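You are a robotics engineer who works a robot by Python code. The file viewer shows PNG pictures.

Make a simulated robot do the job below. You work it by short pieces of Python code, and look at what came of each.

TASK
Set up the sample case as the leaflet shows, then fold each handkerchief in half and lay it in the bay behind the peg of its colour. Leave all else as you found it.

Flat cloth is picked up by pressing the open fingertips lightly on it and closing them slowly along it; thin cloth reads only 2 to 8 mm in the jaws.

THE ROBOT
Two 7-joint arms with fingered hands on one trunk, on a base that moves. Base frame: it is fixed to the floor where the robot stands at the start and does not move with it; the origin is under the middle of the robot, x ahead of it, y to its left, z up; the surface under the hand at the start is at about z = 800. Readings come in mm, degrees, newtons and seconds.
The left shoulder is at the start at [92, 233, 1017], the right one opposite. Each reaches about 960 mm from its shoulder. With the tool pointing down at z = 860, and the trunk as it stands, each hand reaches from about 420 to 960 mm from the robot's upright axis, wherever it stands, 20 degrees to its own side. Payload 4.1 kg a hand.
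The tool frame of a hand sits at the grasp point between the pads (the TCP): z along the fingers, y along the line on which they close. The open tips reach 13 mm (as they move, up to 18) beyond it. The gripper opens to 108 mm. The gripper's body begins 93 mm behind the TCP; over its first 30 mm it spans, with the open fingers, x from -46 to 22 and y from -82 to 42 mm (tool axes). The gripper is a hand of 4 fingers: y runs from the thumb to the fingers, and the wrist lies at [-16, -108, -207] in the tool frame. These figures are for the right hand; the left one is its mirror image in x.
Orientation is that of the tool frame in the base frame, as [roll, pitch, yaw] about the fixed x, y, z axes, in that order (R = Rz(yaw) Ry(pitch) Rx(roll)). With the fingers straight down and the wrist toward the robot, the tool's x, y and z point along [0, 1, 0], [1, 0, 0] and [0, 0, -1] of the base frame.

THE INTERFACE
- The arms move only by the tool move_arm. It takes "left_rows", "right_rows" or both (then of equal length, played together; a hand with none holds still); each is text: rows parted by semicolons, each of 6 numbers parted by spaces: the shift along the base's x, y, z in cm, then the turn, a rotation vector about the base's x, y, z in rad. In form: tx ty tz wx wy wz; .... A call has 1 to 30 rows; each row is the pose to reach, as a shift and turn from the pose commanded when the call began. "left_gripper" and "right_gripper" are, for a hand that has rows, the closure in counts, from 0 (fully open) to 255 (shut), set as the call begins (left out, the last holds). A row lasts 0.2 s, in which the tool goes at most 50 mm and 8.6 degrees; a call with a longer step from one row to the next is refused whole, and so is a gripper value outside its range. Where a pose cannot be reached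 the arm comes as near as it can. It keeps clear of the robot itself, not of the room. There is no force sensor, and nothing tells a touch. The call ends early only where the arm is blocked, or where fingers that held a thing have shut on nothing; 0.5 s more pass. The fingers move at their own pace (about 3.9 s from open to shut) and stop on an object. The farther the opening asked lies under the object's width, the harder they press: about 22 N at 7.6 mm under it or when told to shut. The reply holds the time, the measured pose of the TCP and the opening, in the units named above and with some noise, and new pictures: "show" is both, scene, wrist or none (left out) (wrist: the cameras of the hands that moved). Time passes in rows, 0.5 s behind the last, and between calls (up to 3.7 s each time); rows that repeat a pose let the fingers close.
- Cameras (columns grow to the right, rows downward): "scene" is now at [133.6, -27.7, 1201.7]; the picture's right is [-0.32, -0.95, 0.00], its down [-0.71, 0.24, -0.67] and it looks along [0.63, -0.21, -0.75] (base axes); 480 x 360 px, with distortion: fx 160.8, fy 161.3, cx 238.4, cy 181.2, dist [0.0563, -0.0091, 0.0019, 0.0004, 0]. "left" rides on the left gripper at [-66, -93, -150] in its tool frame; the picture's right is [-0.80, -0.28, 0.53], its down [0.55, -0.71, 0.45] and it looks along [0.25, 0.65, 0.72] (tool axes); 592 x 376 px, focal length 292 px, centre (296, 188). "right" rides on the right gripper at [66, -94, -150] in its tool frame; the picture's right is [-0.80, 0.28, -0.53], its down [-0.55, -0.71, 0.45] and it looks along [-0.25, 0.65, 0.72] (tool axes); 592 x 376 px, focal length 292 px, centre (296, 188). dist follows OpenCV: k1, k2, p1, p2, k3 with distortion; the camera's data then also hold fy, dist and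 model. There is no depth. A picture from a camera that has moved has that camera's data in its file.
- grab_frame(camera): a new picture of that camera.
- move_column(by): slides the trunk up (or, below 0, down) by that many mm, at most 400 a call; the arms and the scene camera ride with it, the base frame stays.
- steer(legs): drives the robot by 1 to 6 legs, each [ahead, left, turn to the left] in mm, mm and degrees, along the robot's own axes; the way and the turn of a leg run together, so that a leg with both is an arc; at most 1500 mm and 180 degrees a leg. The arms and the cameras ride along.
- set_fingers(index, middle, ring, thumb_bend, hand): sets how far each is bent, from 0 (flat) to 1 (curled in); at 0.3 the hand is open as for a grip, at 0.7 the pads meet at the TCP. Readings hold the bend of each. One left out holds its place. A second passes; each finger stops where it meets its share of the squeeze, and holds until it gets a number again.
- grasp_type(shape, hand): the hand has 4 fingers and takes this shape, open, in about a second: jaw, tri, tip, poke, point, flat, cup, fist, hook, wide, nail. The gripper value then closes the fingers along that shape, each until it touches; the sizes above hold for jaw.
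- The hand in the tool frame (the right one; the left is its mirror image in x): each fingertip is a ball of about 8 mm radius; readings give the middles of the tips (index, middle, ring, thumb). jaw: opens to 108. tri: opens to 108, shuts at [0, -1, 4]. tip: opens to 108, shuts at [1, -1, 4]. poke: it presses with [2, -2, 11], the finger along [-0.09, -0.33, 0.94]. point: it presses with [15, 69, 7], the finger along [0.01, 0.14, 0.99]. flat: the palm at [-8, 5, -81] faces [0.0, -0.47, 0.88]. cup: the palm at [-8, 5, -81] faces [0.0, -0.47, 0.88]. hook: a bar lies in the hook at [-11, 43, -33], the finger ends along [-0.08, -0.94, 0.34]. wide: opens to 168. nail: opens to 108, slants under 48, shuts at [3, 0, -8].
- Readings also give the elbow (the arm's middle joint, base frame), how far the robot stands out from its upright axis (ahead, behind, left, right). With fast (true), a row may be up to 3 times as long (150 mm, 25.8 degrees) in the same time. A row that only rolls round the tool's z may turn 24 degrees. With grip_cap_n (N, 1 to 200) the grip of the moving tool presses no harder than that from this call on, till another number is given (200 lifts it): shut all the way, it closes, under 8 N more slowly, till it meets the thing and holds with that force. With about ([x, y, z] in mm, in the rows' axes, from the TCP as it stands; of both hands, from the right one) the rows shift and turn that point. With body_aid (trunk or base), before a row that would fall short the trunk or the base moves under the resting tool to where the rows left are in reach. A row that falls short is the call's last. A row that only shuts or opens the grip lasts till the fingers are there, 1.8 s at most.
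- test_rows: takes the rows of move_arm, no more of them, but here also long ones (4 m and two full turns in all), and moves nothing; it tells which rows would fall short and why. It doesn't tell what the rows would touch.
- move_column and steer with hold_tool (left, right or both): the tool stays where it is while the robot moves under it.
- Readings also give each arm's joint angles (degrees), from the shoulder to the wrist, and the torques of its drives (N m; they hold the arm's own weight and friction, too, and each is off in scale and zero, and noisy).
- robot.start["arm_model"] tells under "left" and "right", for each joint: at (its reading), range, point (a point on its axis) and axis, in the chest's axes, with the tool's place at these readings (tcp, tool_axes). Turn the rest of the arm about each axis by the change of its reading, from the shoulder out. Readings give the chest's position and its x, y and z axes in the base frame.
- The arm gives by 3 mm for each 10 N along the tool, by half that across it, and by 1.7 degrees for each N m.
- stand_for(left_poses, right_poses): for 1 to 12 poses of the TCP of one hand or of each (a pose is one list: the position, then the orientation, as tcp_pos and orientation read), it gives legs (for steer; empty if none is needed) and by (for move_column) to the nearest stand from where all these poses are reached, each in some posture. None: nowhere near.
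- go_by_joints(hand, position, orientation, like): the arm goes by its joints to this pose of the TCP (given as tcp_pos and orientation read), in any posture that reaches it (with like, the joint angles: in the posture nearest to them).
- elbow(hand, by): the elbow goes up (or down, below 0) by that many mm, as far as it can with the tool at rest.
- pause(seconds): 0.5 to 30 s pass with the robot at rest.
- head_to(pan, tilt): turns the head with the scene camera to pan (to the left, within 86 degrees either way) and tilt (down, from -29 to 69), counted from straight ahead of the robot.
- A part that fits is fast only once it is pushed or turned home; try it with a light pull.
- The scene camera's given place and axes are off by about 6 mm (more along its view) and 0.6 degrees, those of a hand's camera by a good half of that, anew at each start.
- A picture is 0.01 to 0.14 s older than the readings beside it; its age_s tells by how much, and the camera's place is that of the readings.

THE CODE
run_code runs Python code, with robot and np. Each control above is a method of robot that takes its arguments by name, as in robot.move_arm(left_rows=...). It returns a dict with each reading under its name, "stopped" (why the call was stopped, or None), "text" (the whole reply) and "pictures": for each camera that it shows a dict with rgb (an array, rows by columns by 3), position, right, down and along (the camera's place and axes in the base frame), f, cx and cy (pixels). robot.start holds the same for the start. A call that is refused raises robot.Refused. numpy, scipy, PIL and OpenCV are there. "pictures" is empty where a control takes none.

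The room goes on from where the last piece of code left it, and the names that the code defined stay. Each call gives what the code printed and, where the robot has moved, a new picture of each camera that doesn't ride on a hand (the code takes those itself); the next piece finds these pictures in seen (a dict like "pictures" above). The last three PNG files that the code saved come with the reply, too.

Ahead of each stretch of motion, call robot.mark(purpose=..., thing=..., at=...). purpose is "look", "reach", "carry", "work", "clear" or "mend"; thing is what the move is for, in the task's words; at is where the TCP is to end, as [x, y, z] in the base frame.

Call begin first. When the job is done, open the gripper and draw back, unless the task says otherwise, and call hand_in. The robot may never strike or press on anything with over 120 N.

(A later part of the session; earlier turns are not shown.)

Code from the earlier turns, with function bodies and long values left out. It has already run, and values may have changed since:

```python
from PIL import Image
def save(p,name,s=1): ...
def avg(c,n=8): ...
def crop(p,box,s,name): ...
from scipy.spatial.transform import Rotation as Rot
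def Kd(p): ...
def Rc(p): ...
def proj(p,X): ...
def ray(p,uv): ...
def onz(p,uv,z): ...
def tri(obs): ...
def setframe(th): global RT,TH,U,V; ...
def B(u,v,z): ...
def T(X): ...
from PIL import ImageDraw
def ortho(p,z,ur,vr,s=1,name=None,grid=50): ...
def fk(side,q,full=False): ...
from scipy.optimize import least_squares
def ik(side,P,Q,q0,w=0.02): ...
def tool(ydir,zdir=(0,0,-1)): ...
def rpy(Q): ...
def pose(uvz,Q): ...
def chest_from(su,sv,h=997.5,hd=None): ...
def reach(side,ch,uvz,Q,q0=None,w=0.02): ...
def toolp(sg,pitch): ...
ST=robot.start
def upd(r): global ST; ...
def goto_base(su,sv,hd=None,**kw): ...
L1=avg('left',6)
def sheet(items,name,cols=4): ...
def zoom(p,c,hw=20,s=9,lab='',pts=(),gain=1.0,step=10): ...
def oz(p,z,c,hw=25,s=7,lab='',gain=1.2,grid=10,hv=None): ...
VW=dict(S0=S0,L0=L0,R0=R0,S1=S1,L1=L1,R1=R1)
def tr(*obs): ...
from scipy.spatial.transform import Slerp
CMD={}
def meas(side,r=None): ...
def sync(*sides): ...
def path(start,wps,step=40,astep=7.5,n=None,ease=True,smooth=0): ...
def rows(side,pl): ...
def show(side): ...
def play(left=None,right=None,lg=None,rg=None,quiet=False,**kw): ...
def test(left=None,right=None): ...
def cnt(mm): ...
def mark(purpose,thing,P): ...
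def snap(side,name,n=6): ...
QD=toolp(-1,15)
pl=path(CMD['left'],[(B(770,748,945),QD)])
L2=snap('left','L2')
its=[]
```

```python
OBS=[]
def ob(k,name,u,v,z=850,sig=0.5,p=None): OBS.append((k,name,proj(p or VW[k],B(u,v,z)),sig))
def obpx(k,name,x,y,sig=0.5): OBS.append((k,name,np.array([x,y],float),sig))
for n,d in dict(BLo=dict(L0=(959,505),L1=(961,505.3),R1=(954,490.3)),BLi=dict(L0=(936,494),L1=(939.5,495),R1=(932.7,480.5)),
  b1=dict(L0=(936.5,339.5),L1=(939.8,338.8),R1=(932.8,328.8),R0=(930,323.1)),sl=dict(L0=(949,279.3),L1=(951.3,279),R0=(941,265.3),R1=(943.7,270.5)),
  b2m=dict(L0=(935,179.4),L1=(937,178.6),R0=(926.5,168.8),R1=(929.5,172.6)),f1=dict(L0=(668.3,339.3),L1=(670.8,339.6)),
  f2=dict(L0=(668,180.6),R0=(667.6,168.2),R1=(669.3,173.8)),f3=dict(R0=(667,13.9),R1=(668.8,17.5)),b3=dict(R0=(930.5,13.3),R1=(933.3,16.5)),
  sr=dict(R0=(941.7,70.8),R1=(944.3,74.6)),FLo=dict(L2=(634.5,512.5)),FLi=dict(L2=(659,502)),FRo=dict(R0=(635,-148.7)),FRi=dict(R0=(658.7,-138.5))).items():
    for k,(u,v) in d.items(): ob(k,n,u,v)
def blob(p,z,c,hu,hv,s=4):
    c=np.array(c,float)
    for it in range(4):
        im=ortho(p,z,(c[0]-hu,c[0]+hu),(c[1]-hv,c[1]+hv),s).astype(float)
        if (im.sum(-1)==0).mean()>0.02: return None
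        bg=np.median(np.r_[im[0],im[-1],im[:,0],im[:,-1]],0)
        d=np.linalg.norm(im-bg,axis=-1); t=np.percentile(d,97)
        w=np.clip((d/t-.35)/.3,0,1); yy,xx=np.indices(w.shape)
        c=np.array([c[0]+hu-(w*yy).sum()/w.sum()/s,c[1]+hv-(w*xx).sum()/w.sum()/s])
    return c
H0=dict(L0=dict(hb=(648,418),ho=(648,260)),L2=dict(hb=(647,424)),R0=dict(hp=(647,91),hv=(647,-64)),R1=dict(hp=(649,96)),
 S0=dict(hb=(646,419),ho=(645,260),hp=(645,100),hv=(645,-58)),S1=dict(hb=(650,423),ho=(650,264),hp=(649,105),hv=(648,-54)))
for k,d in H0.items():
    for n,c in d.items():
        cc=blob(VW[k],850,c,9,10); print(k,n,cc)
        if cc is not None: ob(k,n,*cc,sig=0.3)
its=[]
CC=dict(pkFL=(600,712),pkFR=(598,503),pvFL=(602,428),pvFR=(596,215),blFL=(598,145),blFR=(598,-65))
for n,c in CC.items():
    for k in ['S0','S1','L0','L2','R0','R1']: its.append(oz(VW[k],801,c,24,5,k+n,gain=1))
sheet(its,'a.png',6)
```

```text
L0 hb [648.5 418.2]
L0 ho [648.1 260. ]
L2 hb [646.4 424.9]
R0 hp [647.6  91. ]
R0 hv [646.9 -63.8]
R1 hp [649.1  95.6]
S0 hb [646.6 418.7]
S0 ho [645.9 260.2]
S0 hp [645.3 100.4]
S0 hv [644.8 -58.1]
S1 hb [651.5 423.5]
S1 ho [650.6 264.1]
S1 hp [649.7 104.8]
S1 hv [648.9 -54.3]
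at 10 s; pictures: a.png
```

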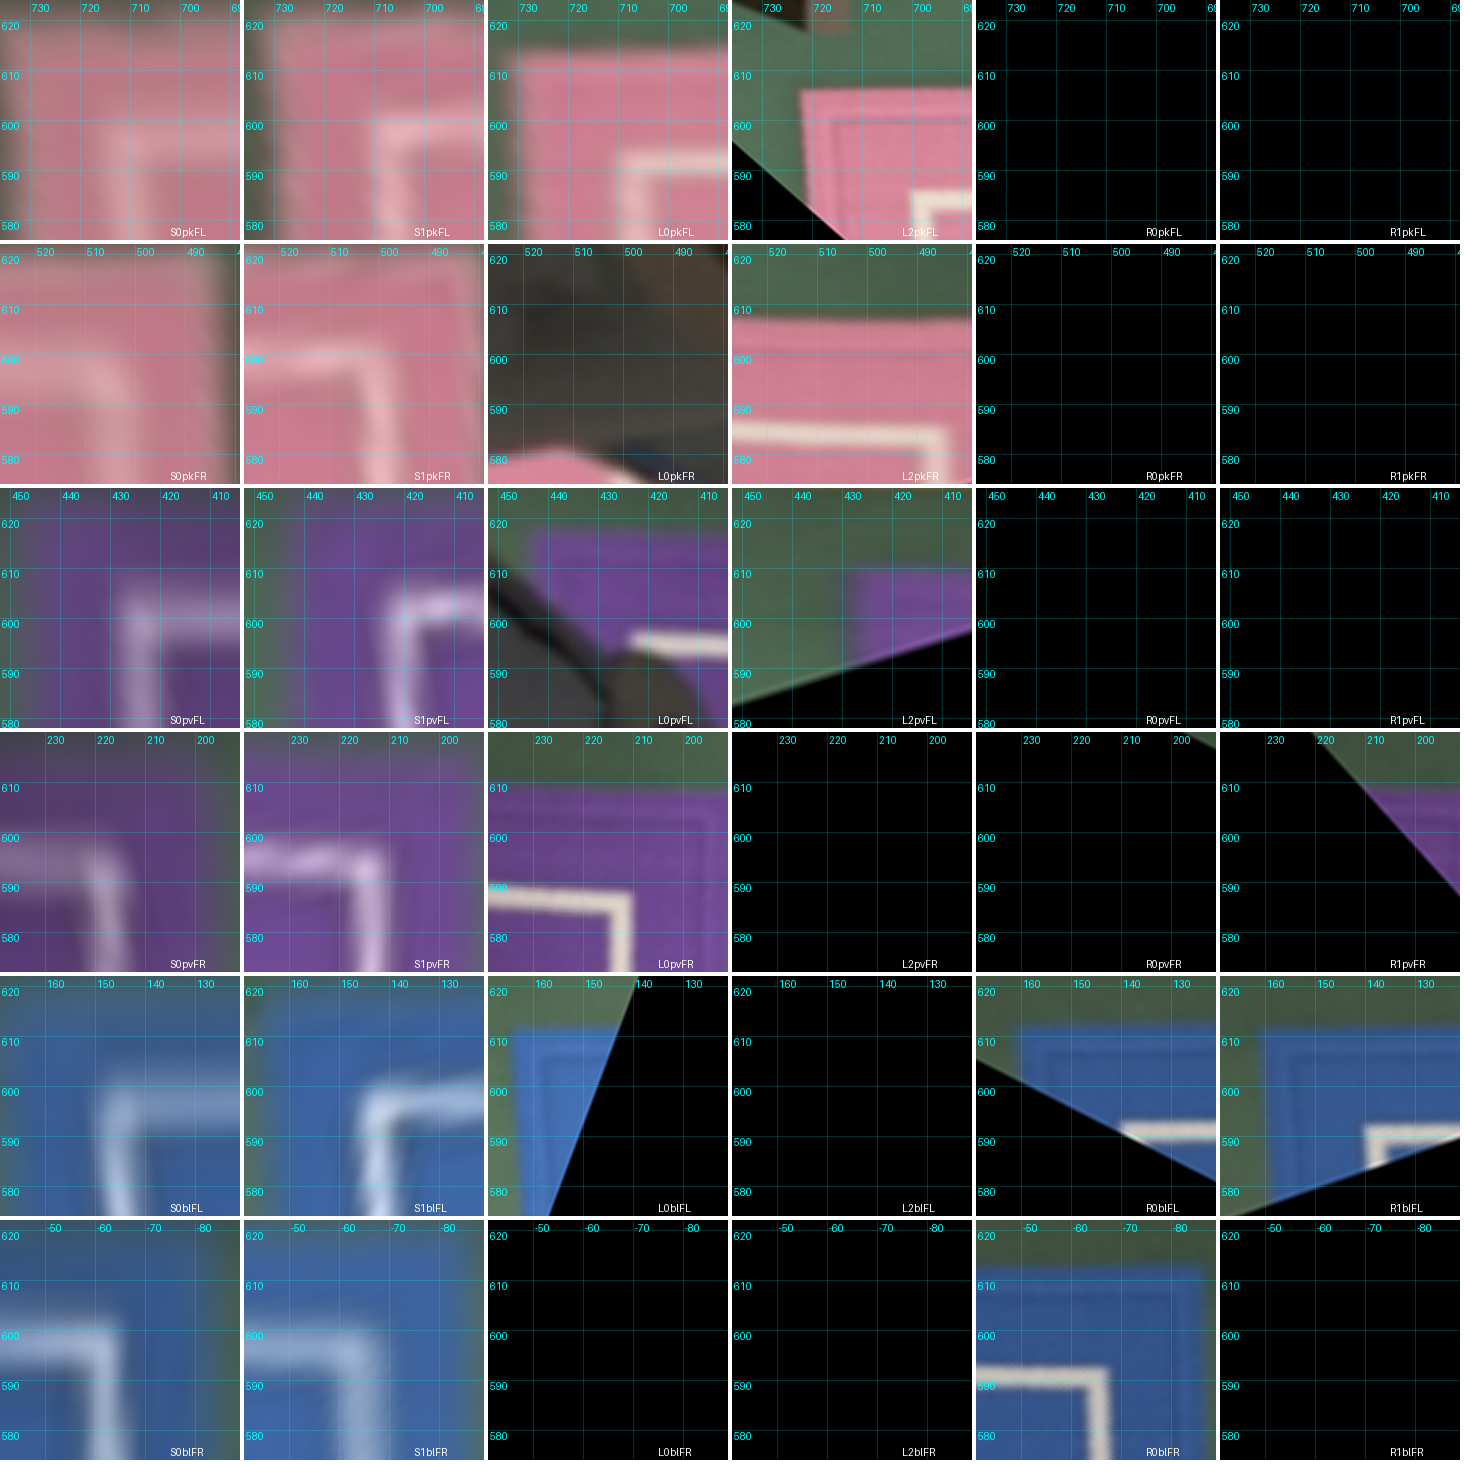

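```python
for n,d in dict(pkFL=dict(S0=(596,710),S1=(598.3,708.2),L0=(591.6,707.5),L2=(584,698)),pkFR=dict(S0=(596,504),S1=(598.8,501.3),L2=(583.3,486)),
  pvFL=dict(S0=(600.5,424),S1=(602.5,420.3),L0=(595.3,421.5)),pvFR=dict(S0=(593,218),S1=(594,214.3),L0=(586,212.6)),
  blFL=dict(S0=(596,146),S1=(596.5,142.6),R1=(590.5,138)),blFR=dict(S0=(597,-61.3),S1=(596,-63.5),R0=(590.8,-65.3)),
  blFLo=dict(L0=(611.7,164.7),R0=(612.3,161),R1=(612,161)),pvFLo=dict(L0=(617.7,443.5),L2=(609.8,427.5))).items():
    for k,(u,v) in d.items(): ob(k,n,u,v,801,0.4)
for n,xy in dict(d1nt_=(535.5,133.5),d1nt=(543.8,140),d1nb=(557,166.3),d1ft_=(266.5,331.3),d1ft=(268.5,337.3),d1fb=(303,335.5)).items(): obpx('L2',n,*xy,0.7)
obpx('L1','d1ft',198.5,302.3,1);obpx('L1','d1ft_',201.8,301.5,1)
obpx('S1','d1nb',170.3,192,1);obpx('S1','d1nt',165.8,183,1);obpx('S0','d1nt',38.7,133.2,1)
def corr(p,c,vw=None,bs=None):
    q=dict(p); R=Rc(p).T; pos=p['position']+R@c[:3]; R=R@Rot.from_rotvec(np.radians(c[3:])).as_matrix()
    if vw is not None: pos=pos+vw[:3]; R=Rot.from_rotvec(np.radians(vw[3:])).as_matrix()@R
    if bs is not None:
        o=np.array([p['base'][0],p['base'][1],0]); Rz=Rot.from_euler('z',bs[2],degrees=True).as_matrix()
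        pos=o+Rz@(pos-o)+np.array([bs[0],bs[1],0]); R=Rz@R
    q['position']=pos;q['right'],q['down'],q['along']=R.T; return q
G0=dict(tu=797,tv=178,tyaw=0,zr=848,pit=158,Li=278,wb=22,wf=24,Wi=636,ws=10,hb=12,hp=158,sl=198,sa=11,rb=8,zc=804,
        du=775,dv=748,dyaw=0,dz=865,dL=274,dH=50,dT=6,droll=0)
def tray(g,a,b,z=0):
    t=np.radians(g['tyaw']); return B(g['tu']+a*np.cos(t)-b*np.sin(t),g['tv']+a*np.sin(t)+b*np.cos(t),g['zr']+z)
def model(g):
    M={}; h=g['Li']/2;W=g['Wi']/2
    M['BLo']=tray(g,h+g['wb'],W+g['ws']);M['BLi']=tray(g,h,W);M['FLo']=tray(g,-h-g['wf'],W+g['ws']);M['FLi']=tray(g,-h,W)
    M['FRo']=tray(g,-h-g['wf'],-W-g['ws']);M['FRi']=tray(g,-h,-W);M['BRo']=tray(g,h+g['wb'],-W-g['ws']);M['BRi']=tray(g,h,-W)
    for i in(1,2,3):
        b=(2-i)*g['pit'];M[f'b{i}']=tray(g,h,b);M[f'b{i}m']=tray(g,h-g['rb']/2,b);M[f'f{i}']=tray(g,-h+g['rb'],b)
    for n,k in dict(hb=1.5,ho=.5,hp=-.5,hv=-1.5).items(): M[n]=tray(g,-h-g['hb'],k*g['hp'])
    M['sl']=tray(g,h+g['sa'],g['sl']/2);M['sr']=tray(g,h+g['sa'],-g['sl']/2)
    Rd=Rot.from_euler('xz',[g['droll'],g['dyaw']],degrees=True).as_matrix()
    for n,(a,b,c) in dict(d1nt_=(-1,-1,0),d1nt=(-1,1,0),d1nb=(-1,1,1),d1ft_=(1,-1,0),d1ft=(1,1,0),d1fb=(1,1,1)).items():
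        M[n]=RT@(np.array([g['du'],g['dv'],g['dz']])+Rd@np.array([a*g['dL']/2,b*g['dT']/2,-c*g['dH']]))
    return M
FREE={}
def BA(verbose=True,bsig=(1.5,1.5,.1),ref=None):
    global CAL,G,PTS,VWC,BASE
    gk=list(G0); M0=model(G0)
    names=sorted({o[1] for o in OBS if o[1] not in M0}); views=sorted({o[0] for o in OBS})
    bases=[]
    def bi(k):
        b=np.array(VW[k]['base'])
        for i,c in enumerate(bases):
            if np.abs(b-c).max()<2.5: return i
        bases.append(b); return len(bases)-1
    bidx={k:bi(k) for k in views}; refi=bidx[ref or views[-1]] if ref else bidx['L2']
    p0=[]
    for n in names:
        o=[o for o in OBS if o[1]==n]
        p0+=list(onz(VW[o[0][0]],o[0][2],FREE.get(n,804)))
    x0=np.r_[np.zeros(18),np.zeros(6*len(views)),np.zeros(3*len(bases)),[G0[k] for k in gk],p0]
    def un(x):
        i=18; cal=dict(left=x[0:6],right=x[6:12],scene=x[12:18]); vw={k:x[i+6*j:i+6*j+6] for j,k in enumerate(views)}; i+=6*len(views)
        bs=x[i:i+3*len(bases)].reshape(-1,3); i+=3*len(bases); g=dict(zip(gk,x[i:i+len(gk)])); i+=len(gk)
        M=model(g); M.update(zip(names,x[i:].reshape(-1,3))); return cal,vw,bs,g,M
    byv={k:[o for o in OBS if o[0]==k] for k in views}
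    def f(x,det=False):
        cal,vw,bs,g,M=un(x); r=[];D=[]
        for k in views:
            q=corr(VW[k],cal[VW[k]['cam']],vw[k],bs[bidx[k]])
            e=proj(q,np.array([M[o[1]] for o in byv[k]]))-np.array([o[2] for o in byv[k]])
            r+=list((e/np.array([o[3] for o in byv[k]])[:,None]).ravel()); D+=[(k,o[1],ei) for o,ei in zip(byv[k],e)]
            r+=list(vw[k]/np.array([.6]*3+[.08]*3))
        for c,s in(('left',.55),('right',.55),('scene',1)): r+=list(cal[c]/np.array([4*s,4*s,7*s,.5*s,.5*s,.5*s]))
        for i,b in enumerate(bs): r+=list(b/(np.array(bsig)*(.01 if i==refi else 1)))
        for n in names:
            r.append((M[n][2]-g['zc'])/.7 if n not in FREE else (M[n][2]-FREE[n])/50)
        r+=[(g[k]-G0[k])/20 for k in gk]+[g['droll']/1.5]
        return D if det else np.array(r)
    s=least_squares(f,x0,loss='soft_l1',f_scale=2,x_scale='jac')
    CAL,vw,bs,G,PTS=un(s.x); VWC={k:corr(VW[k],CAL[VW[k]['cam']],vw[k],bs[bidx[k]]) for k in views}; BASE=(bases,bs)
    sd=np.sqrt(np.diag(np.linalg.inv(s.jac.T@s.jac)))
    if verbose:
        print('cost',s.cost,len(s.fun)-len(s.x))
        for j,c in enumerate(CAL): print(c,np.round(CAL[c],2).tolist(),np.round(sd[6*j:6*j+6],2).tolist())
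        print('bases',np.round(bs,2).tolist())
        i=18+6*len(views)+3*len(bases); print({k:f'{G[k]:.1f}±{sd[i+j]:.1f}' for j,k in enumerate(gk)})
        print([(k,n,np.round(e,1).tolist()) for k,n,e in f(s.x,True) if np.abs(e).max()>1])
BA()
```

```text
cost 14.378524343316542 149
left [1.87, 2.23, 1.85, -0.2, -0.13, 0.36] [1.57, 1.19, 1.91, 0.12, 0.13, 0.13]
right [0.25, -2.57, -5.72, -0.06, -0.4, 0.18] [1.59, 1.69, 2.23, 0.13, 0.15, 0.13]
scene [0.73, 0.8, -2.07, -0.49, -0.04, 0.12] [1.81, 2.94, 2.4, 0.29, 0.13, 0.13]
bases [[0.61, -0.38, 0.02], [-0.0, 0.0, -0.0]]
{'tu': '799.5±1.3', 'tv': '180.6±1.3', 'tyaw': '-0.2±0.1', 'zr': '842.7±2.4', 'pit': '160.8±0.5', 'Li': '278.9±1.0', 'wb': '22.0±0.7', 'wf': '24.8±0.5', 'Wi': '636.9±1.9', 'ws': '10.5±0.5', 'hb': '12.5±0.4', 'hp': '160.8±0.5', 'sl': '201.6±0.9', 'sa': '11.3±0.6', 'rb': '7.8±0.5', 'zc': '803.5±2.4', 'du': '771.2±1.0', 'dv': '748.1±1.0', 'dyaw': '-0.2±0.2', 'dz': '862.0±2.5', 'dL': '278.9±1.5', 'dH': '49.2±1.2', 'dT': '6.2±0.5', 'droll': '-0.6±0.6'}
[]
at 10 s; pictures: none, as the robot has not moved
```

```python
setyaw=lambda Q,a: Rot.from_euler('z',a,degrees=True).as_matrix()@Q
QD=setyaw(toolp(-1,15),-0.2)
pl=path(CMD['left'],[(B(770,747.5,880),QD),(B(769,747.5,845),QD)],step=25)
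play(left=pl,lg=cnt(19))
L3=snap('left','L3'); save(L3,'a.png',2); print(ST['left_fingertips'])
```

```text
left uvz [767.6 749.  845.2] err [-1.4  1.5  0.2] rot [-0.2  0.2  0.3] open 19.5 q [47.9, 70.5, -36.6, 91.9, 109.8, -70.7, -70.5]
["left joints allow a turn about the tool's z of: [130.0, -160.0]"]
[[-8.8, 16.0, 4.1], [10.0, 16.4, 4.2], [26.2, 18.3, -0.3], [0.0, -16.8, 2.8]]
at 11 s; pictures: scene, a.png
```

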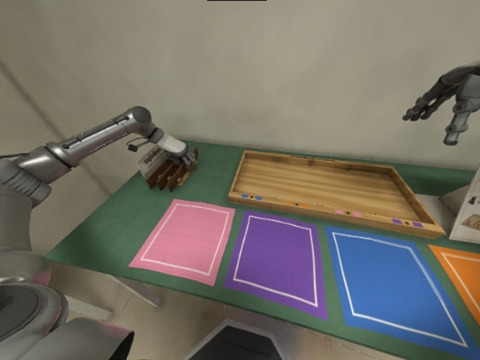

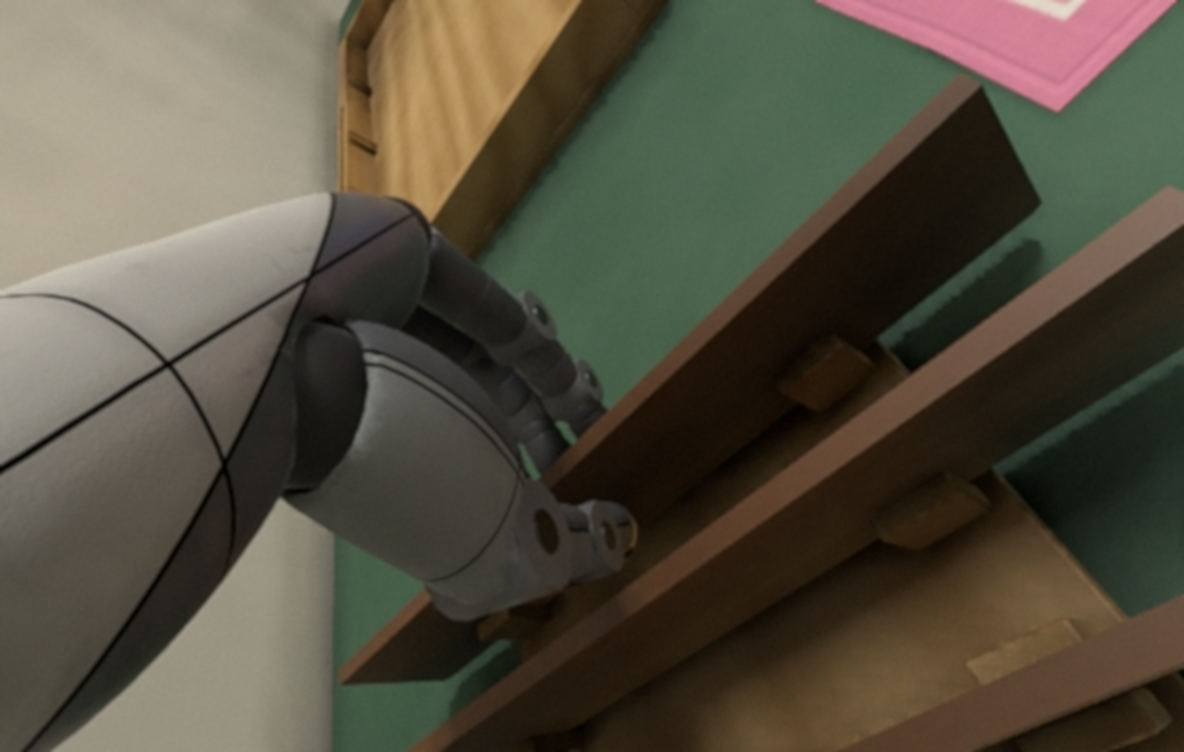

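```python
def cal(p): return corr(p,CAL[p['cam']])
def zs(p,names,hw=14,s=12,gain=1.8,M=None):
    M=M or PTS; q=cal(p); out=[]
    for n in names:
        uv=proj(q,M[n]); print(n,uv)
        out.append(zoom(p,uv,hw,s,n,[uv],gain=gain,step=5))
    return out
sheet(zs(L3,['d1nt_','d1nt','d1nb','d1ft_','d1ft','d1fb'])+[zoom(L3,(528,52),14,12,step=5),zoom(L3,(586,98),14,12,step=5,gain=1.8)]+[zoom(L2,(560,125),14,12,step=5),zoom(L1,(199,305),14,12,step=5,gain=1.8),zoom(L1,(182,316),14,12,step=5,gain=1.8),zoom(L1,(163,326),14,12,step=5,gain=1.8)],'a.png',4)
```

```text
d1nt_ [477.7  35.3]
d1nt [488.7  41.4]
d1nb [519.3 101.4]
d1ft_ [168.1 334.6]
d1ft [168.1 342.5]
d1fb [222.5 339.6]
at 11 s; pictures: a.png
```

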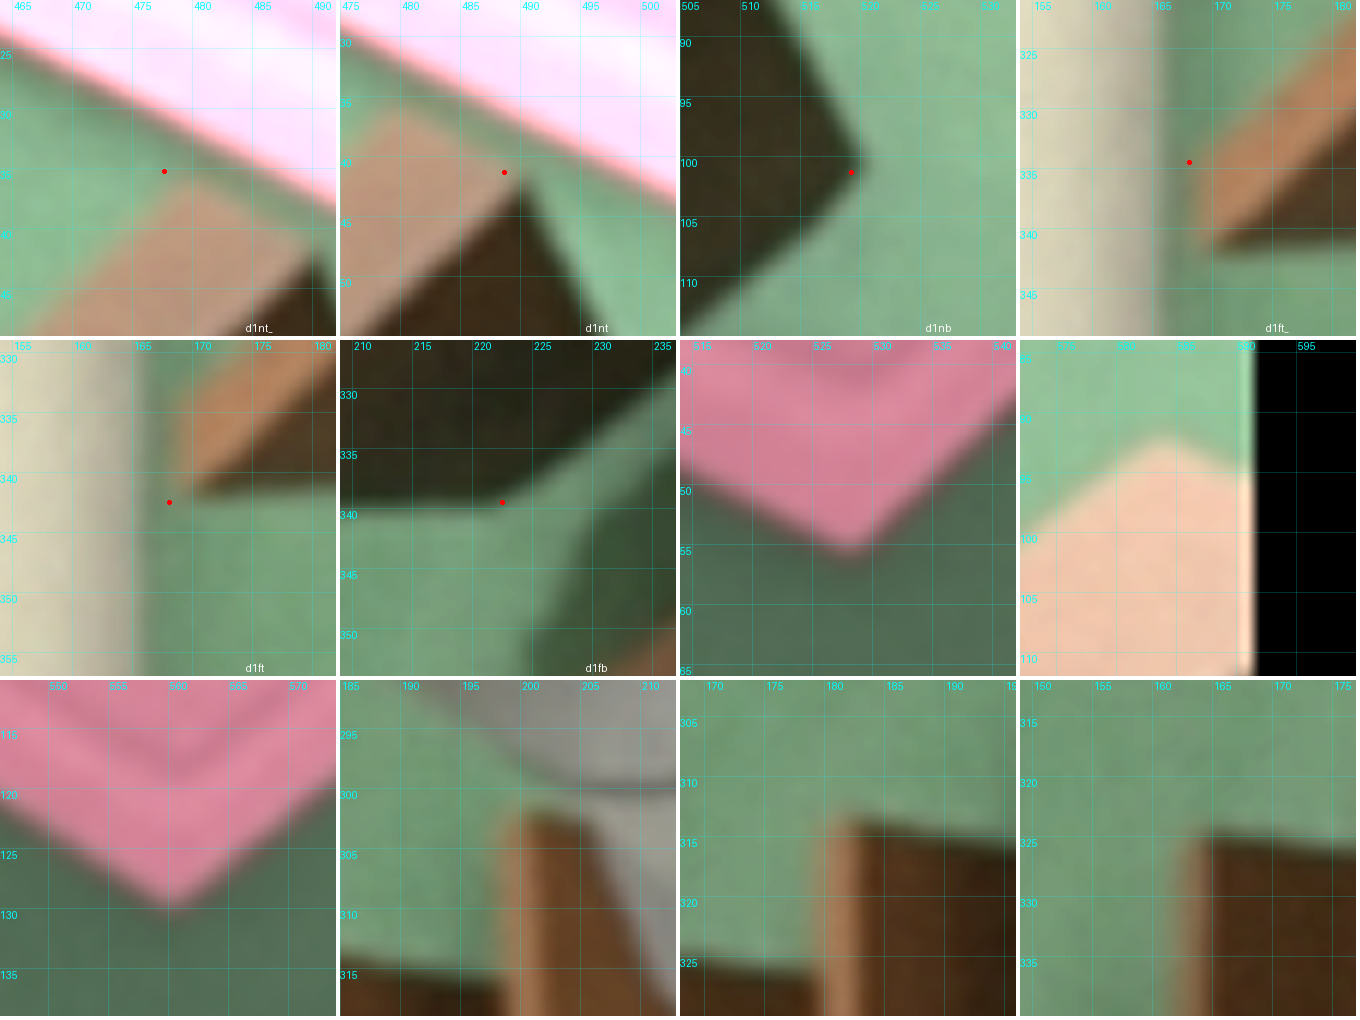

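```python
for n,xy in dict(d1nt_=(479.7,35.3),d1nt=(490.5,41.5),d1nb=(521,100.8),d1ft_=(168.3,334.3),d1ft=(168.8,342.2),d1fb=(222.7,340),pkFLo=(528,56.3)).items(): obpx('L3',n,*xy,0.5)
obpx('L2','pkFLo',560.2,130.4);ob('L0','pkFLo',614,730.5,801,.5)
OBS=[o for o in OBS if not(o[0]=='L1' and o[1].startswith('d1'))]
obpx('L1','d1ft',198,302,.7);obpx('L1','d1ft_',200.6,301.2,.7)
BA()
play(left=[CMD['left']]*2,lg=255)
print(ST['left_fingertips'])
mark('carry','first divider',B(800,341,830))
P,Q=CMD['left']
play(left=path(CMD['left'],[(P+[0,0,50],Q)],step=18))
L4=snap('left','L4'); save(L4,'a.png',2); print(ST['left_fingertips'])
```

```text
cost 16.752959418097003 165
left [1.73, 2.46, 1.67, -0.21, -0.1, 0.35] [1.52, 1.16, 1.87, 0.12, 0.12, 0.12]
right [0.32, -2.19, -5.82, -0.06, -0.41, 0.18] [1.58, 1.6, 2.21, 0.13, 0.15, 0.13]
scene [0.78, 1.02, -2.59, -0.52, -0.04, 0.13] [1.8, 2.94, 2.37, 0.29, 0.13, 0.13]
bases [[0.43, -0.54, 0.02], [-0.0, 0.0, -0.0]]
{'tu': '799.2±1.2', 'tv': '180.4±1.2', 'tyaw': '-0.2±0.1', 'zr': '842.3±2.3', 'pit': '161.0±0.5', 'Li': '278.9±1.0', 'wb': '22.0±0.7', 'wf': '24.8±0.5', 'Wi': '637.4±1.8', 'ws': '10.5±0.5', 'hb': '12.6±0.4', 'hp': '161.0±0.4', 'sl': '201.7±0.9', 'sa': '11.3±0.6', 'rb': '7.7±0.5', 'zc': '803.0±2.3', 'du': '771.1±0.8', 'dv': '748.5±0.9', 'dyaw': '-0.2±0.2', 'dz': '862.0±2.3', 'dL': '278.9±1.2', 'dH': '48.7±0.5', 'dT': '6.1±0.2', 'droll': '-0.3±0.4'}
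[]
left uvz [767.6 749.1 845. ] err [-1.4  1.6  0. ] rot [-0.2  0.2 -0.2] open 2.5 q [48.0, 70.3, -36.6, 91.5, 110.1, -71.3, -71.3]
["left joints allow a turn about the tool's z of: [130.0, -160.0]"]
[[-8.9, 7.6, 3.8], [10.0, 7.7, 4.4], [28.1, 8.3, 0.5], [-1.2, -9.2, 3.0]]
left uvz [768.  749.3 895.3] err [-1.   1.8  0.3] rot [-0.2  0.2  0.1] open 1.9 q [51.5, 71.9, -34.7, 91.9, 111.7, -74.9, -68.0]
["left joints allow a turn about the tool's z of: [130.0, -200.0]"]
[[-9.1, 9.5, 3.8], [10.3, 8.4, 3.3], [27.7, 5.3, -0.4], [-1.3, -7.4, 2.9]]
at 15 s; pictures: scene, a.png
```

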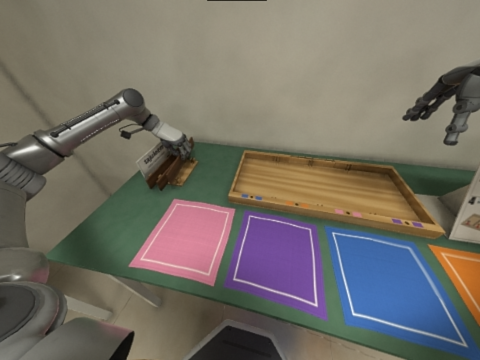

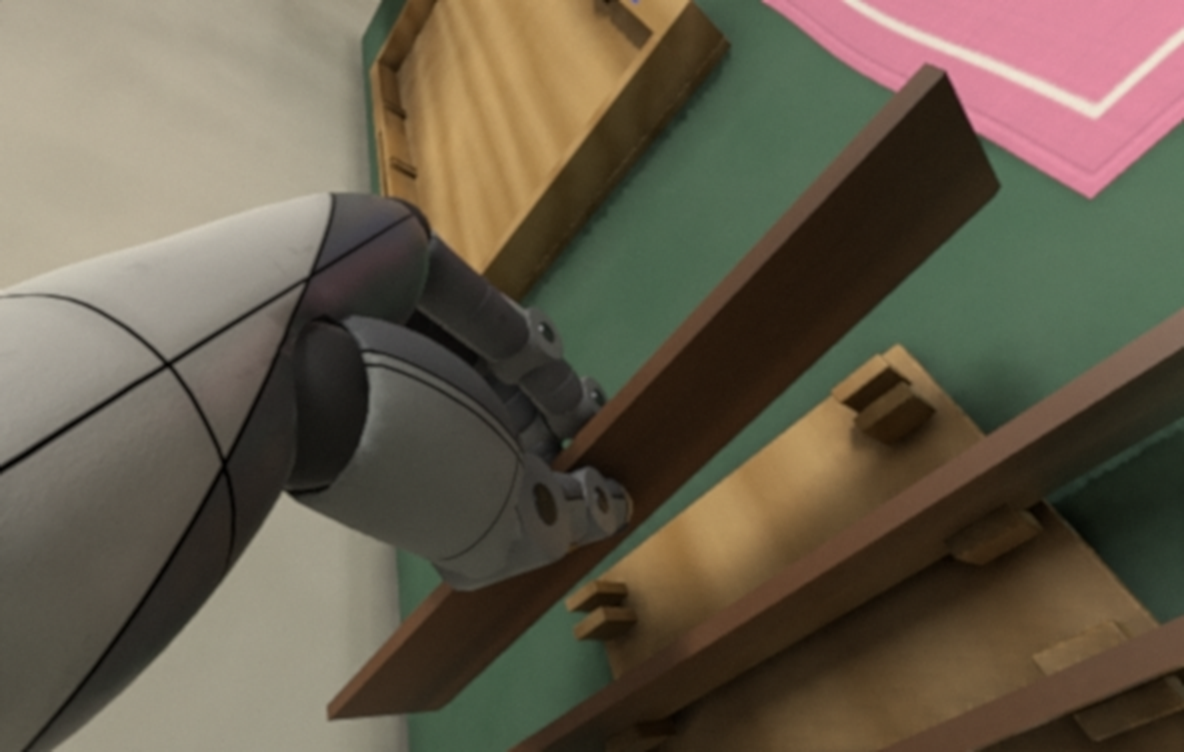

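```python
from scipy.ndimage import map_coordinates
def boxpt(c,R,dim,abc): return c+ (np.asarray(abc,float)*np.array(dim)/2)@R.T
CN=dict(nt_=(-1,-1,1),nt=(-1,1,1),nb=(-1,1,-1),ft_=(1,-1,1),ft=(1,1,1),fb=(1,1,-1))
def edgepts(p,q,A,Bp,n=25,w=3,t0=.04,t1=.96):
    im=p['rgb'].astype(float); out=[]
    for t in np.linspace(t0,t1,n):
        X=A+(Bp-A)*t; u=proj(q,X); d=proj(q,X+(Bp-A)*1e-3)-u; d/=np.linalg.norm(d); nn=np.array([-d[1],d[0]])
        if not(4<u[0]<im.shape[1]-5 and 4<u[1]<im.shape[0]-5): continue
        s=np.arange(-w-.5,w+.51,.25); pts=u+s[:,None,None]*nn+np.array([-1,0,1])[None,:,None]*d
        pr=np.stack([map_coordinates(im[...,c],[pts[...,1],pts[...,0]],order=1).mean(1) for c in range(3)],-1)
        g=np.linalg.norm(pr[4:]-pr[:-4],axis=-1); ss=s[2:-2]; i=np.argmax(g)
        if i in(0,len(g)-1) or g[i]<4: continue
        m=(np.abs(ss-ss[i])<=1.26); ww=np.clip(g[m]-.6*g[i],0,None)
        out.append((t,u+nn*(ww@ss[m])/ww.sum()))
    return out
DE=[('nt_','ft_',30),('nt','ft',30),('nb','fb',30),('nt','nb',10),('ft','fb',10),('nt_','nt',2)]
def fitbox(p,c,R,dim,corners=None,edges=DE,its=(4,2.5,2),q=None,name=None,prior=(3,3,3,.2,.2,.2),cn=None,mask=None):
    q=q or cal(p); cn=cn or CN
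    def ap(x): return c+x[:3],Rot.from_rotvec(x[3:]).as_matrix()@R
    x=np.zeros(6)
    if corners:
        x=least_squares(lambda x:np.r_[np.concatenate([proj(q,boxpt(*ap(x),dim,cn[n]))-uv for n,uv in corners.items()]),x/np.array(prior)*.1],x).x
    for w in its:
        cc,RR=ap(x); E=[]
        for a,b,n in edges:
            lo,hi=(.3,.7) if n<=2 else (.05,.95)
            E+=[(a,b,t,u) for t,u in edgepts(p,q,boxpt(cc,RR,dim,cn[a]),boxpt(cc,RR,dim,cn[b]),n,w,lo,hi) if mask is None or not mask(u)]
        a_=np.array([cn[e[0]] for e in E]);b_=np.array([cn[e[1]] for e in E]);t_=np.array([e[2] for e in E])[:,None];u_=np.array([e[3] for e in E])
        def f(x):
            cc,RR=ap(x); m=a_+(b_-a_)*t_; u=proj(q,boxpt(cc,RR,dim,m)); d=proj(q,boxpt(cc,RR,dim,m+(b_-a_)*1e-3))-u; d/=np.linalg.norm(d,axis=1)[:,None]
            e=u_-u; return np.r_[e[:,0]*d[:,1]-e[:,1]*d[:,0],x/np.array(prior)*.1]
        s=least_squares(f,x,loss='cauchy',f_scale=.4); x=s.x
    cc,RR=ap(x); print('fit: n',len(E),'inl',(np.abs(s.fun[:-6])<.5).sum(),'centre',T(cc),'rot(u,v,z)',np.round(Rot.from_matrix(RT.T@RR).as_euler('xyz',degrees=True),2).tolist())
    if name:
        I=Image.fromarray(np.clip(p['rgb']*1.4,0,255).astype(np.uint8)).resize((p['rgb'].shape[1]*2,p['rgb'].shape[0]*2),Image.BICUBIC);d=ImageDraw.Draw(I)
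        for e,r in zip(E,s.fun): u=e[3]*2+.5; d.ellipse([u[0]-1.5,u[1]-1.5,u[0]+1.5,u[1]+1.5],fill=(0,255,0) if abs(r)<.5 else (255,0,0))
        I.save(name)
    return cc,RR
handmask=lambda u: (u[0]<322 and u[1]<300 and u[0]>100 and u[1]>190-0 and (u[0]+u[1]>500))
DIM=(278.9,6.1,48.7)
print('in rack L3'); c3,R3=fitbox(L3,B(771.1,748.5,837.6),RT,DIM,mask=handmask)
print('in rack L2'); c2,R2=fitbox(L2,B(771.1,748.5,837.6),RT,DIM)
c4,R4=fitbox(L4,B(771,748,888),RT,DIM,corners=dict(nt_=(463,32),nt=(472.5,35.5),nb=(500,93),ft_=(163.5,352),ft=(164,359),fb=(220,354)),name='a.png',mask=handmask)
```

```text
in rack L3
fit: n 69 inl 62 centre [771.2 748.5 836.9] rot(u,v,z) [-0.04, 0.15, -0.34]
in rack L2
fit: n 108 inl 105 centre [771.3 748.3 837.9] rot(u,v,z) [-0.48, 0.22, -0.25]
fit: n 80 inl 78 centre [771.7 748.8 887.7] rot(u,v,z) [-1.18, -1.58, 4.71]
at 15 s; pictures: a.png
```

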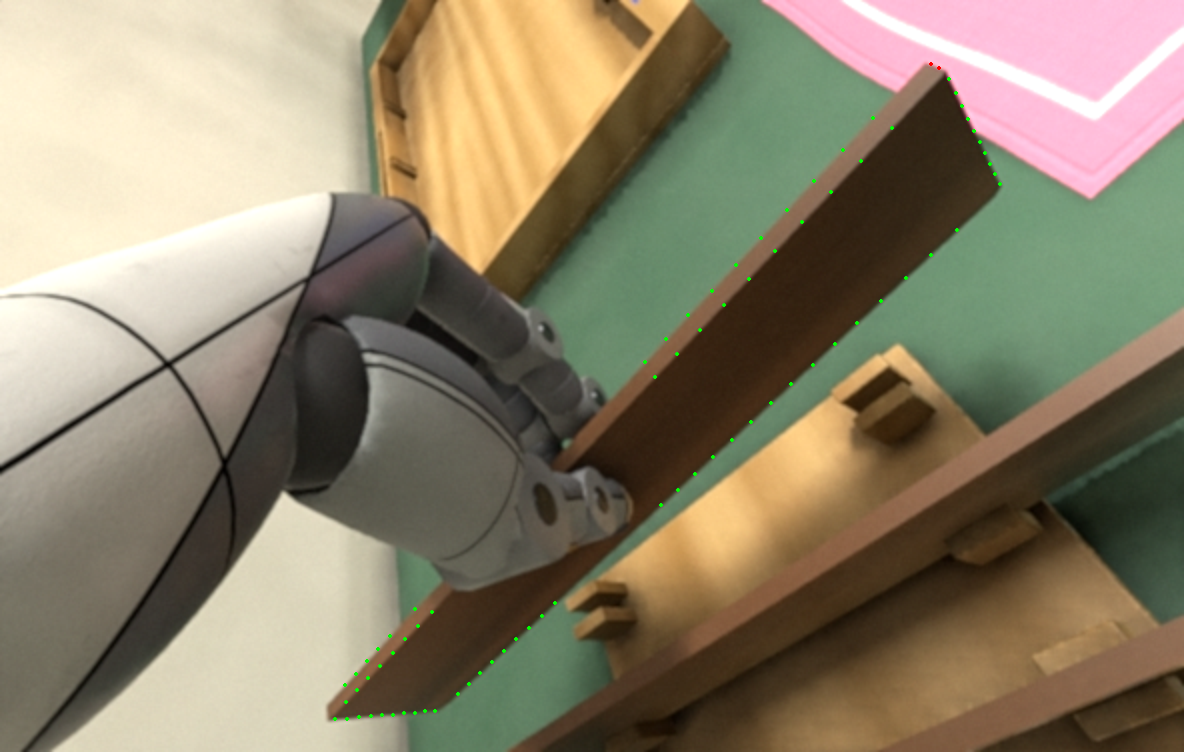

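```python
def inhand(p,c,R): P,Q=p['tool']; return Q.T@(c-P),Q.T@R
def tool_for(ih,c,R): Q=R@ih[1].T; return c-Q@ih[0],Q
def Rtray(): return setyaw(RT,G['tyaw'])
IH=inhand(L4,c4,R4)
tgt=tool_for(IH,tray(G,0,G['pit'],DIM[2]/2+9),Rtray())
P,Q=CMD['left']
pl=path(CMD['left'],[(P+B(4,-50,22),Q),(tgt[0]+B(0,30,28),tgt[1]),tgt],step=36,smooth=.8)
print(len(pl)); play(left=pl)
L5=snap('left','L5'); R5=snap('right','R5')
def world(ih,p): P,Q=p['tool']; return P+Q@ih[0],Q@ih[1]
c5,R5_=fitbox(L5,*world(IH,L5),DIM,name='a.png',mask=handmask); save(R5,'b.png',2)
```

```text
14
left uvz [795.4 342.1 883.7] err [-1.   0.1  0.3] rot [ 0.   0.1 -0. ] open 1.6 q [72.1, 34.1, -53.7, 92.7, 85.8, -66.9, -32.3]
["left joints allow a turn about the tool's z of: [150.0, -180.0]"]
fit: n 81 inl 77 centre [798.7 341.4 875.7] rot(u,v,z) [1.58, 0.32, -0.43]
at 18 s; pictures: scene, a.png, b.png
```

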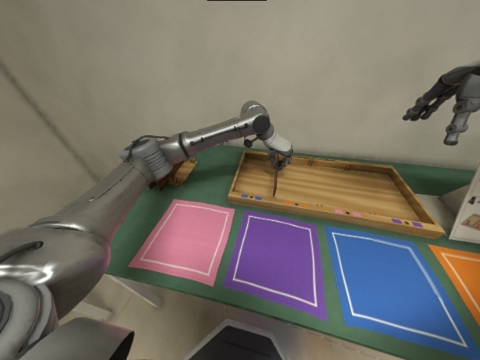

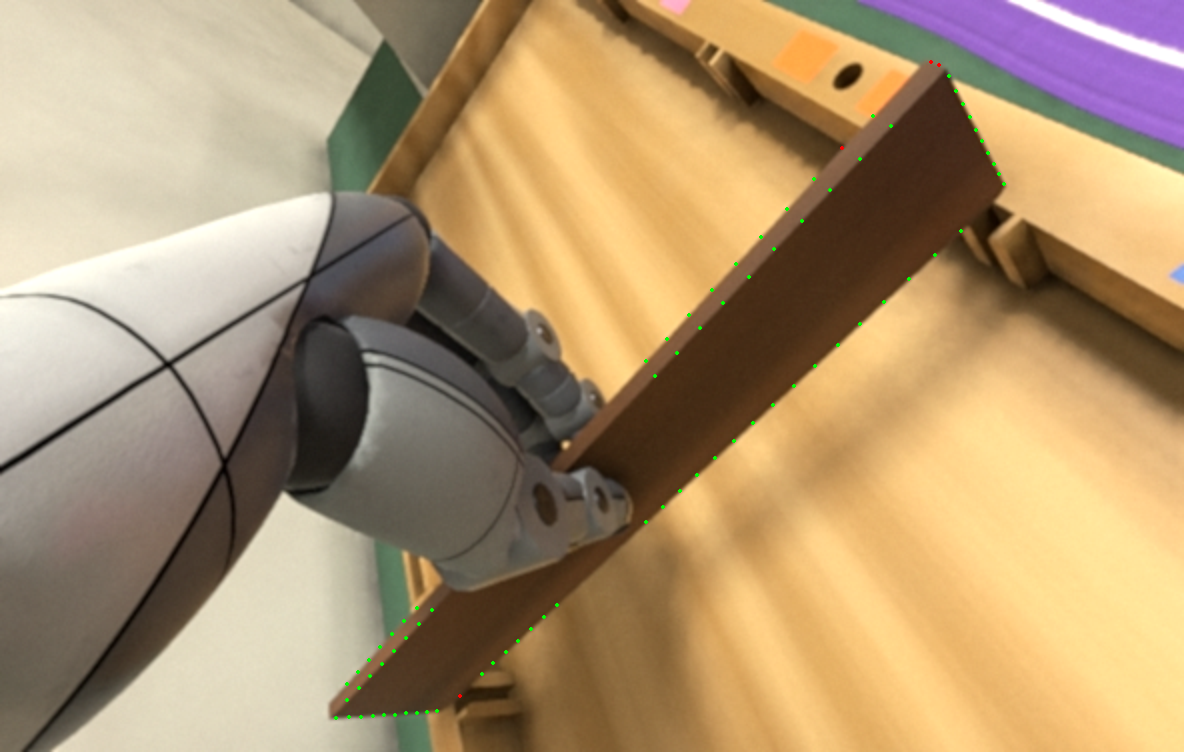

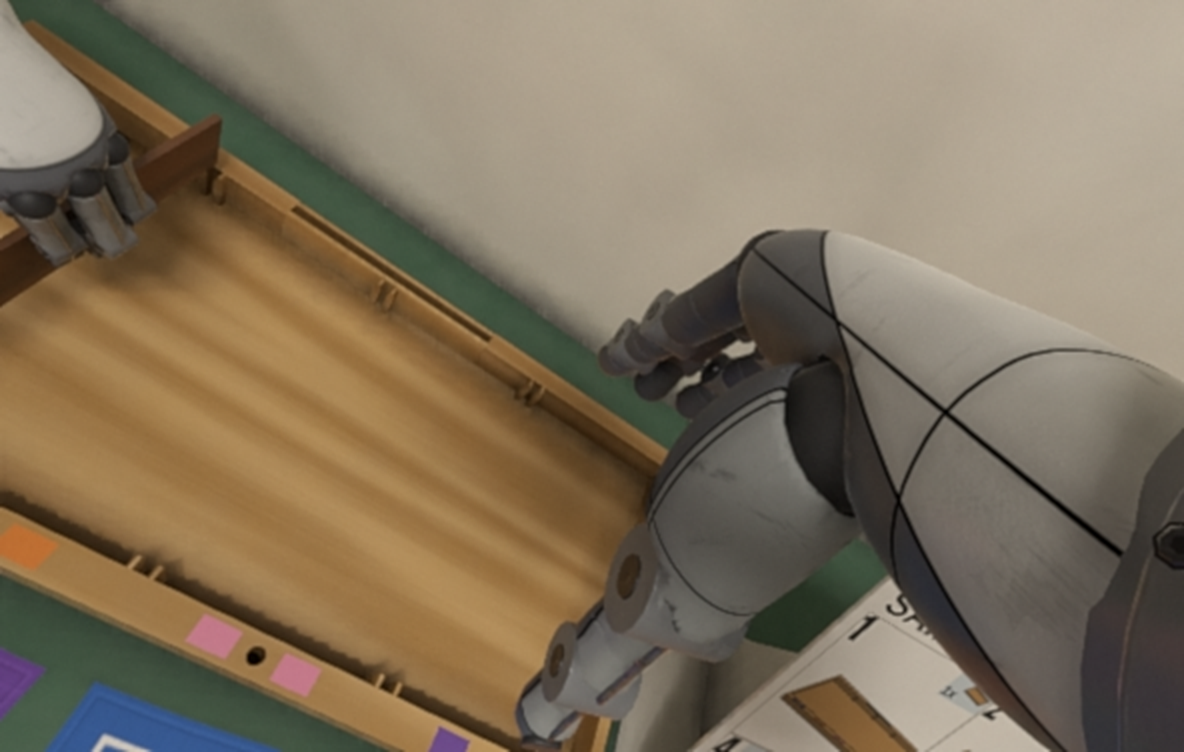

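```python
def raw_overlay(p,c,segs,hw=25,s=12,gain=1.4,q=None,lab=''):
    q=q or cal(p); uv=proj(q,c); I=zoom(p,uv,hw,s,lab,gain=gain,step=10); d=ImageDraw.Draw(I)
    x0,y0=int(round(uv[0]))-hw,int(round(uv[1]))-hw
    for a,b,col in segs:
        A=(proj(q,a)-[x0,y0])*s;Bq=(proj(q,b)-[x0,y0])*s; d.line([tuple(A),tuple(Bq)],fill=col)
    return I
def ribsegs(g,i,gap=9.6,th=3.2):
    S=[];h=g['Li']/2;b0=(2-i)*g['pit']
    for e in(-1,1):
        S.append((tray(g,e*h,b0-40),tray(g,e*h,b0+40),(255,0,0)))
        for sg in(-1,1):
            c=[tray(g,e*h,b0+sg*gap/2),tray(g,e*(h-g['rb']),b0+sg*gap/2),tray(g,e*(h-g['rb']),b0+sg*(gap/2+th)),tray(g,e*h,b0+sg*(gap/2+th))]
            S+=[(c[k],c[k+1],(255,0,0)) for k in range(3)]
    return S
def dropsegs(c,R,dim,z):
    S=[]
    for e in(-1,1):
        b=[boxpt(c,R,dim,(e,s,-1)) for s in(-1,1)]; d=[np.r_[x[:2],z] for x in b]; m=[np.r_[boxpt(c,R,dim,(e*.85,s,-1))[:2],z] for s in(-1,1)]
        S+=[(b[1],d[1],(0,255,0)),(d[0],d[1],(0,255,0)),(d[0],m[0],(0,255,0)),(d[1],m[1],(0,255,0))]
    return S
q5=cal(L5); sg=ribsegs(G,1)+dropsegs(c5,R5_,DIM,G['zr'])
sheet([raw_overlay(L5,PTS['f1'],sg),raw_overlay(L5,PTS['b1'],sg),zoom(L5,proj(q5,PTS['f1']),25,12,gain=1.4),zoom(L5,proj(q5,PTS['b1']),25,12,gain=1.4)],'a.png',2)
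sheet([oz(q5,842.3,c,20,10) for c in[(662,341),(935,341),(662,180),(648,261)]],'b.png',4)
print(blob(q5,842.3,T(PTS['ho'])[:2],9,10),T(PTS['ho']),T(PTS['f1']),T(PTS['b1']),T(PTS['f2']))
```

```text
[648.1 262.1] [647.5 261.5 842.3] [668.1 341.9 842.3] [939.3 340.8 842.3] [667.4 180.9 842.3]
at 18 s; pictures: a.png, b.png
```

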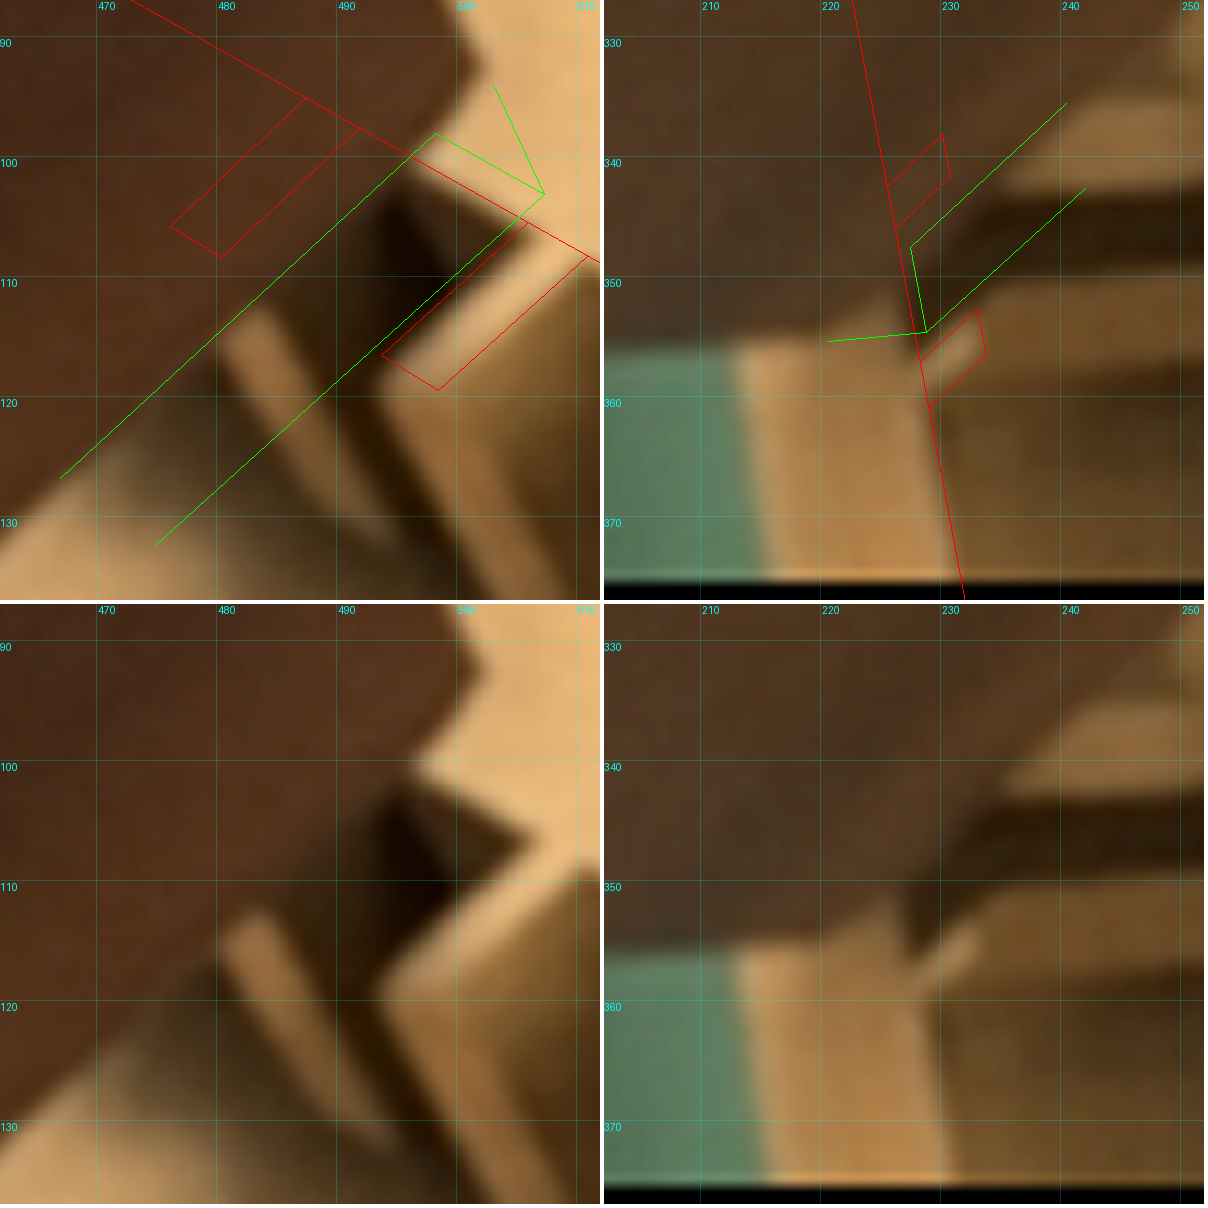

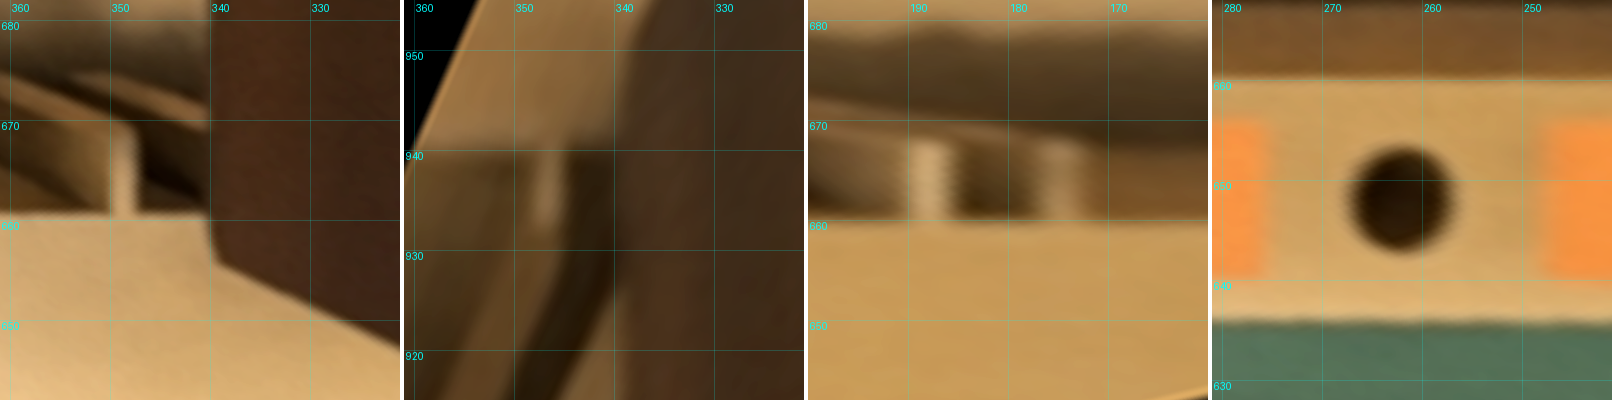

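```python
for n,(u,v) in dict(f1=(668.6,342.0),b1=(940.3,340.0),f2=(668.2,181.2),ho=(648.1,262.1)).items(): ob('L5',n,u,v,842.3,.4,q5)
BA()
DIM=(G['dL'],G['dT'],G['dH'])
q5=VWC['L5']; c5,R5_=fitbox(L5,c5,R5_,DIM,mask=handmask,q=q5)
def servo(c,R,ct,Rt,side='left'):
    P,Q=CMD[side]; dR=Rt@R.T; return ct+dR@(P-c),dR@Q
IH=inhand(L5,*fitbox(L5,c5,R5_,DIM,mask=handmask))
tgt=servo(c5,R5_,tray(G,0,G['pit'],DIM[2]/2+2.5),Rtray())
play(left=path(CMD['left'],[tgt],n=2))
L6=snap('left','L6'); q6=cal(L6)
c6,R6=fitbox(L6,*world(IH,L6),DIM,mask=handmask)
sg=ribsegs(G,1,10.2,3)+dropsegs(c6,R6,DIM,G['zr'])
sheet([raw_overlay(L6,PTS['f1'],sg),raw_overlay(L6,PTS['b1'],sg),zoom(L6,proj(q6,PTS['f1']),25,12,gain=1.4),zoom(L6,proj(q6,PTS['b1']),25,12,gain=1.4)],'a.png',2)
```

```text
cost 18.453490215857375 173
left [1.76, 2.35, 1.72, -0.22, -0.09, 0.28] [1.38, 0.97, 1.73, 0.09, 0.11, 0.09]
right [0.56, -2.12, -5.6, -0.04, -0.41, 0.15] [1.42, 1.41, 2.03, 0.12, 0.14, 0.12]
scene [1.06, 1.14, -2.58, -0.51, -0.05, 0.11] [1.54, 2.94, 2.11, 0.28, 0.13, 0.11]
bases [[0.38, -0.62, 0.01], [-0.0, 0.0, -0.0]]
{'tu': '799.5±0.9', 'tv': '180.1±0.9', 'tyaw': '-0.2±0.1', 'zr': '842.2±2.2', 'pit': '160.9±0.4', 'Li': '279.0±0.9', 'wb': '21.9±0.7', 'wf': '24.8±0.5', 'Wi': '637.6±1.6', 'ws': '10.5±0.5', 'hb': '12.6±0.4', 'hp': '161.0±0.4', 'sl': '201.8±0.8', 'sa': '11.3±0.6', 'rb': '7.7±0.4', 'zc': '802.9±2.2', 'du': '771.0±0.8', 'dv': '748.4±0.8', 'dyaw': '-0.2±0.1', 'dz': '861.7±2.2', 'dL': '279.0±1.0', 'dH': '48.8±0.5', 'dT': '6.1±0.2', 'droll': '-0.3±0.4'}
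[]
fit: n 81 inl 77 centre [798.4 341.4 875.6] rot(u,v,z) [1.55, 0.41, -0.36]
fit: n 81 inl 77 centre [798.6 341.3 875.5] rot(u,v,z) [1.56, 0.36, -0.38]
left uvz [797.1 343.3 877.2] err [-0.9  1.3  0.4] rot [-0.   0.1 -0.2] open 1.6 q [71.0, 34.8, -54.1, 93.2, 85.9, -64.4, -33.3]
["left joints allow a turn about the tool's z of: [150.0, -130.0]"]
fit: n 82 inl 75 centre [800.6 342.7 868.8] rot(u,v,z) [0.82, 0.32, -0.34]
at 19 s; pictures: scene, a.png
```

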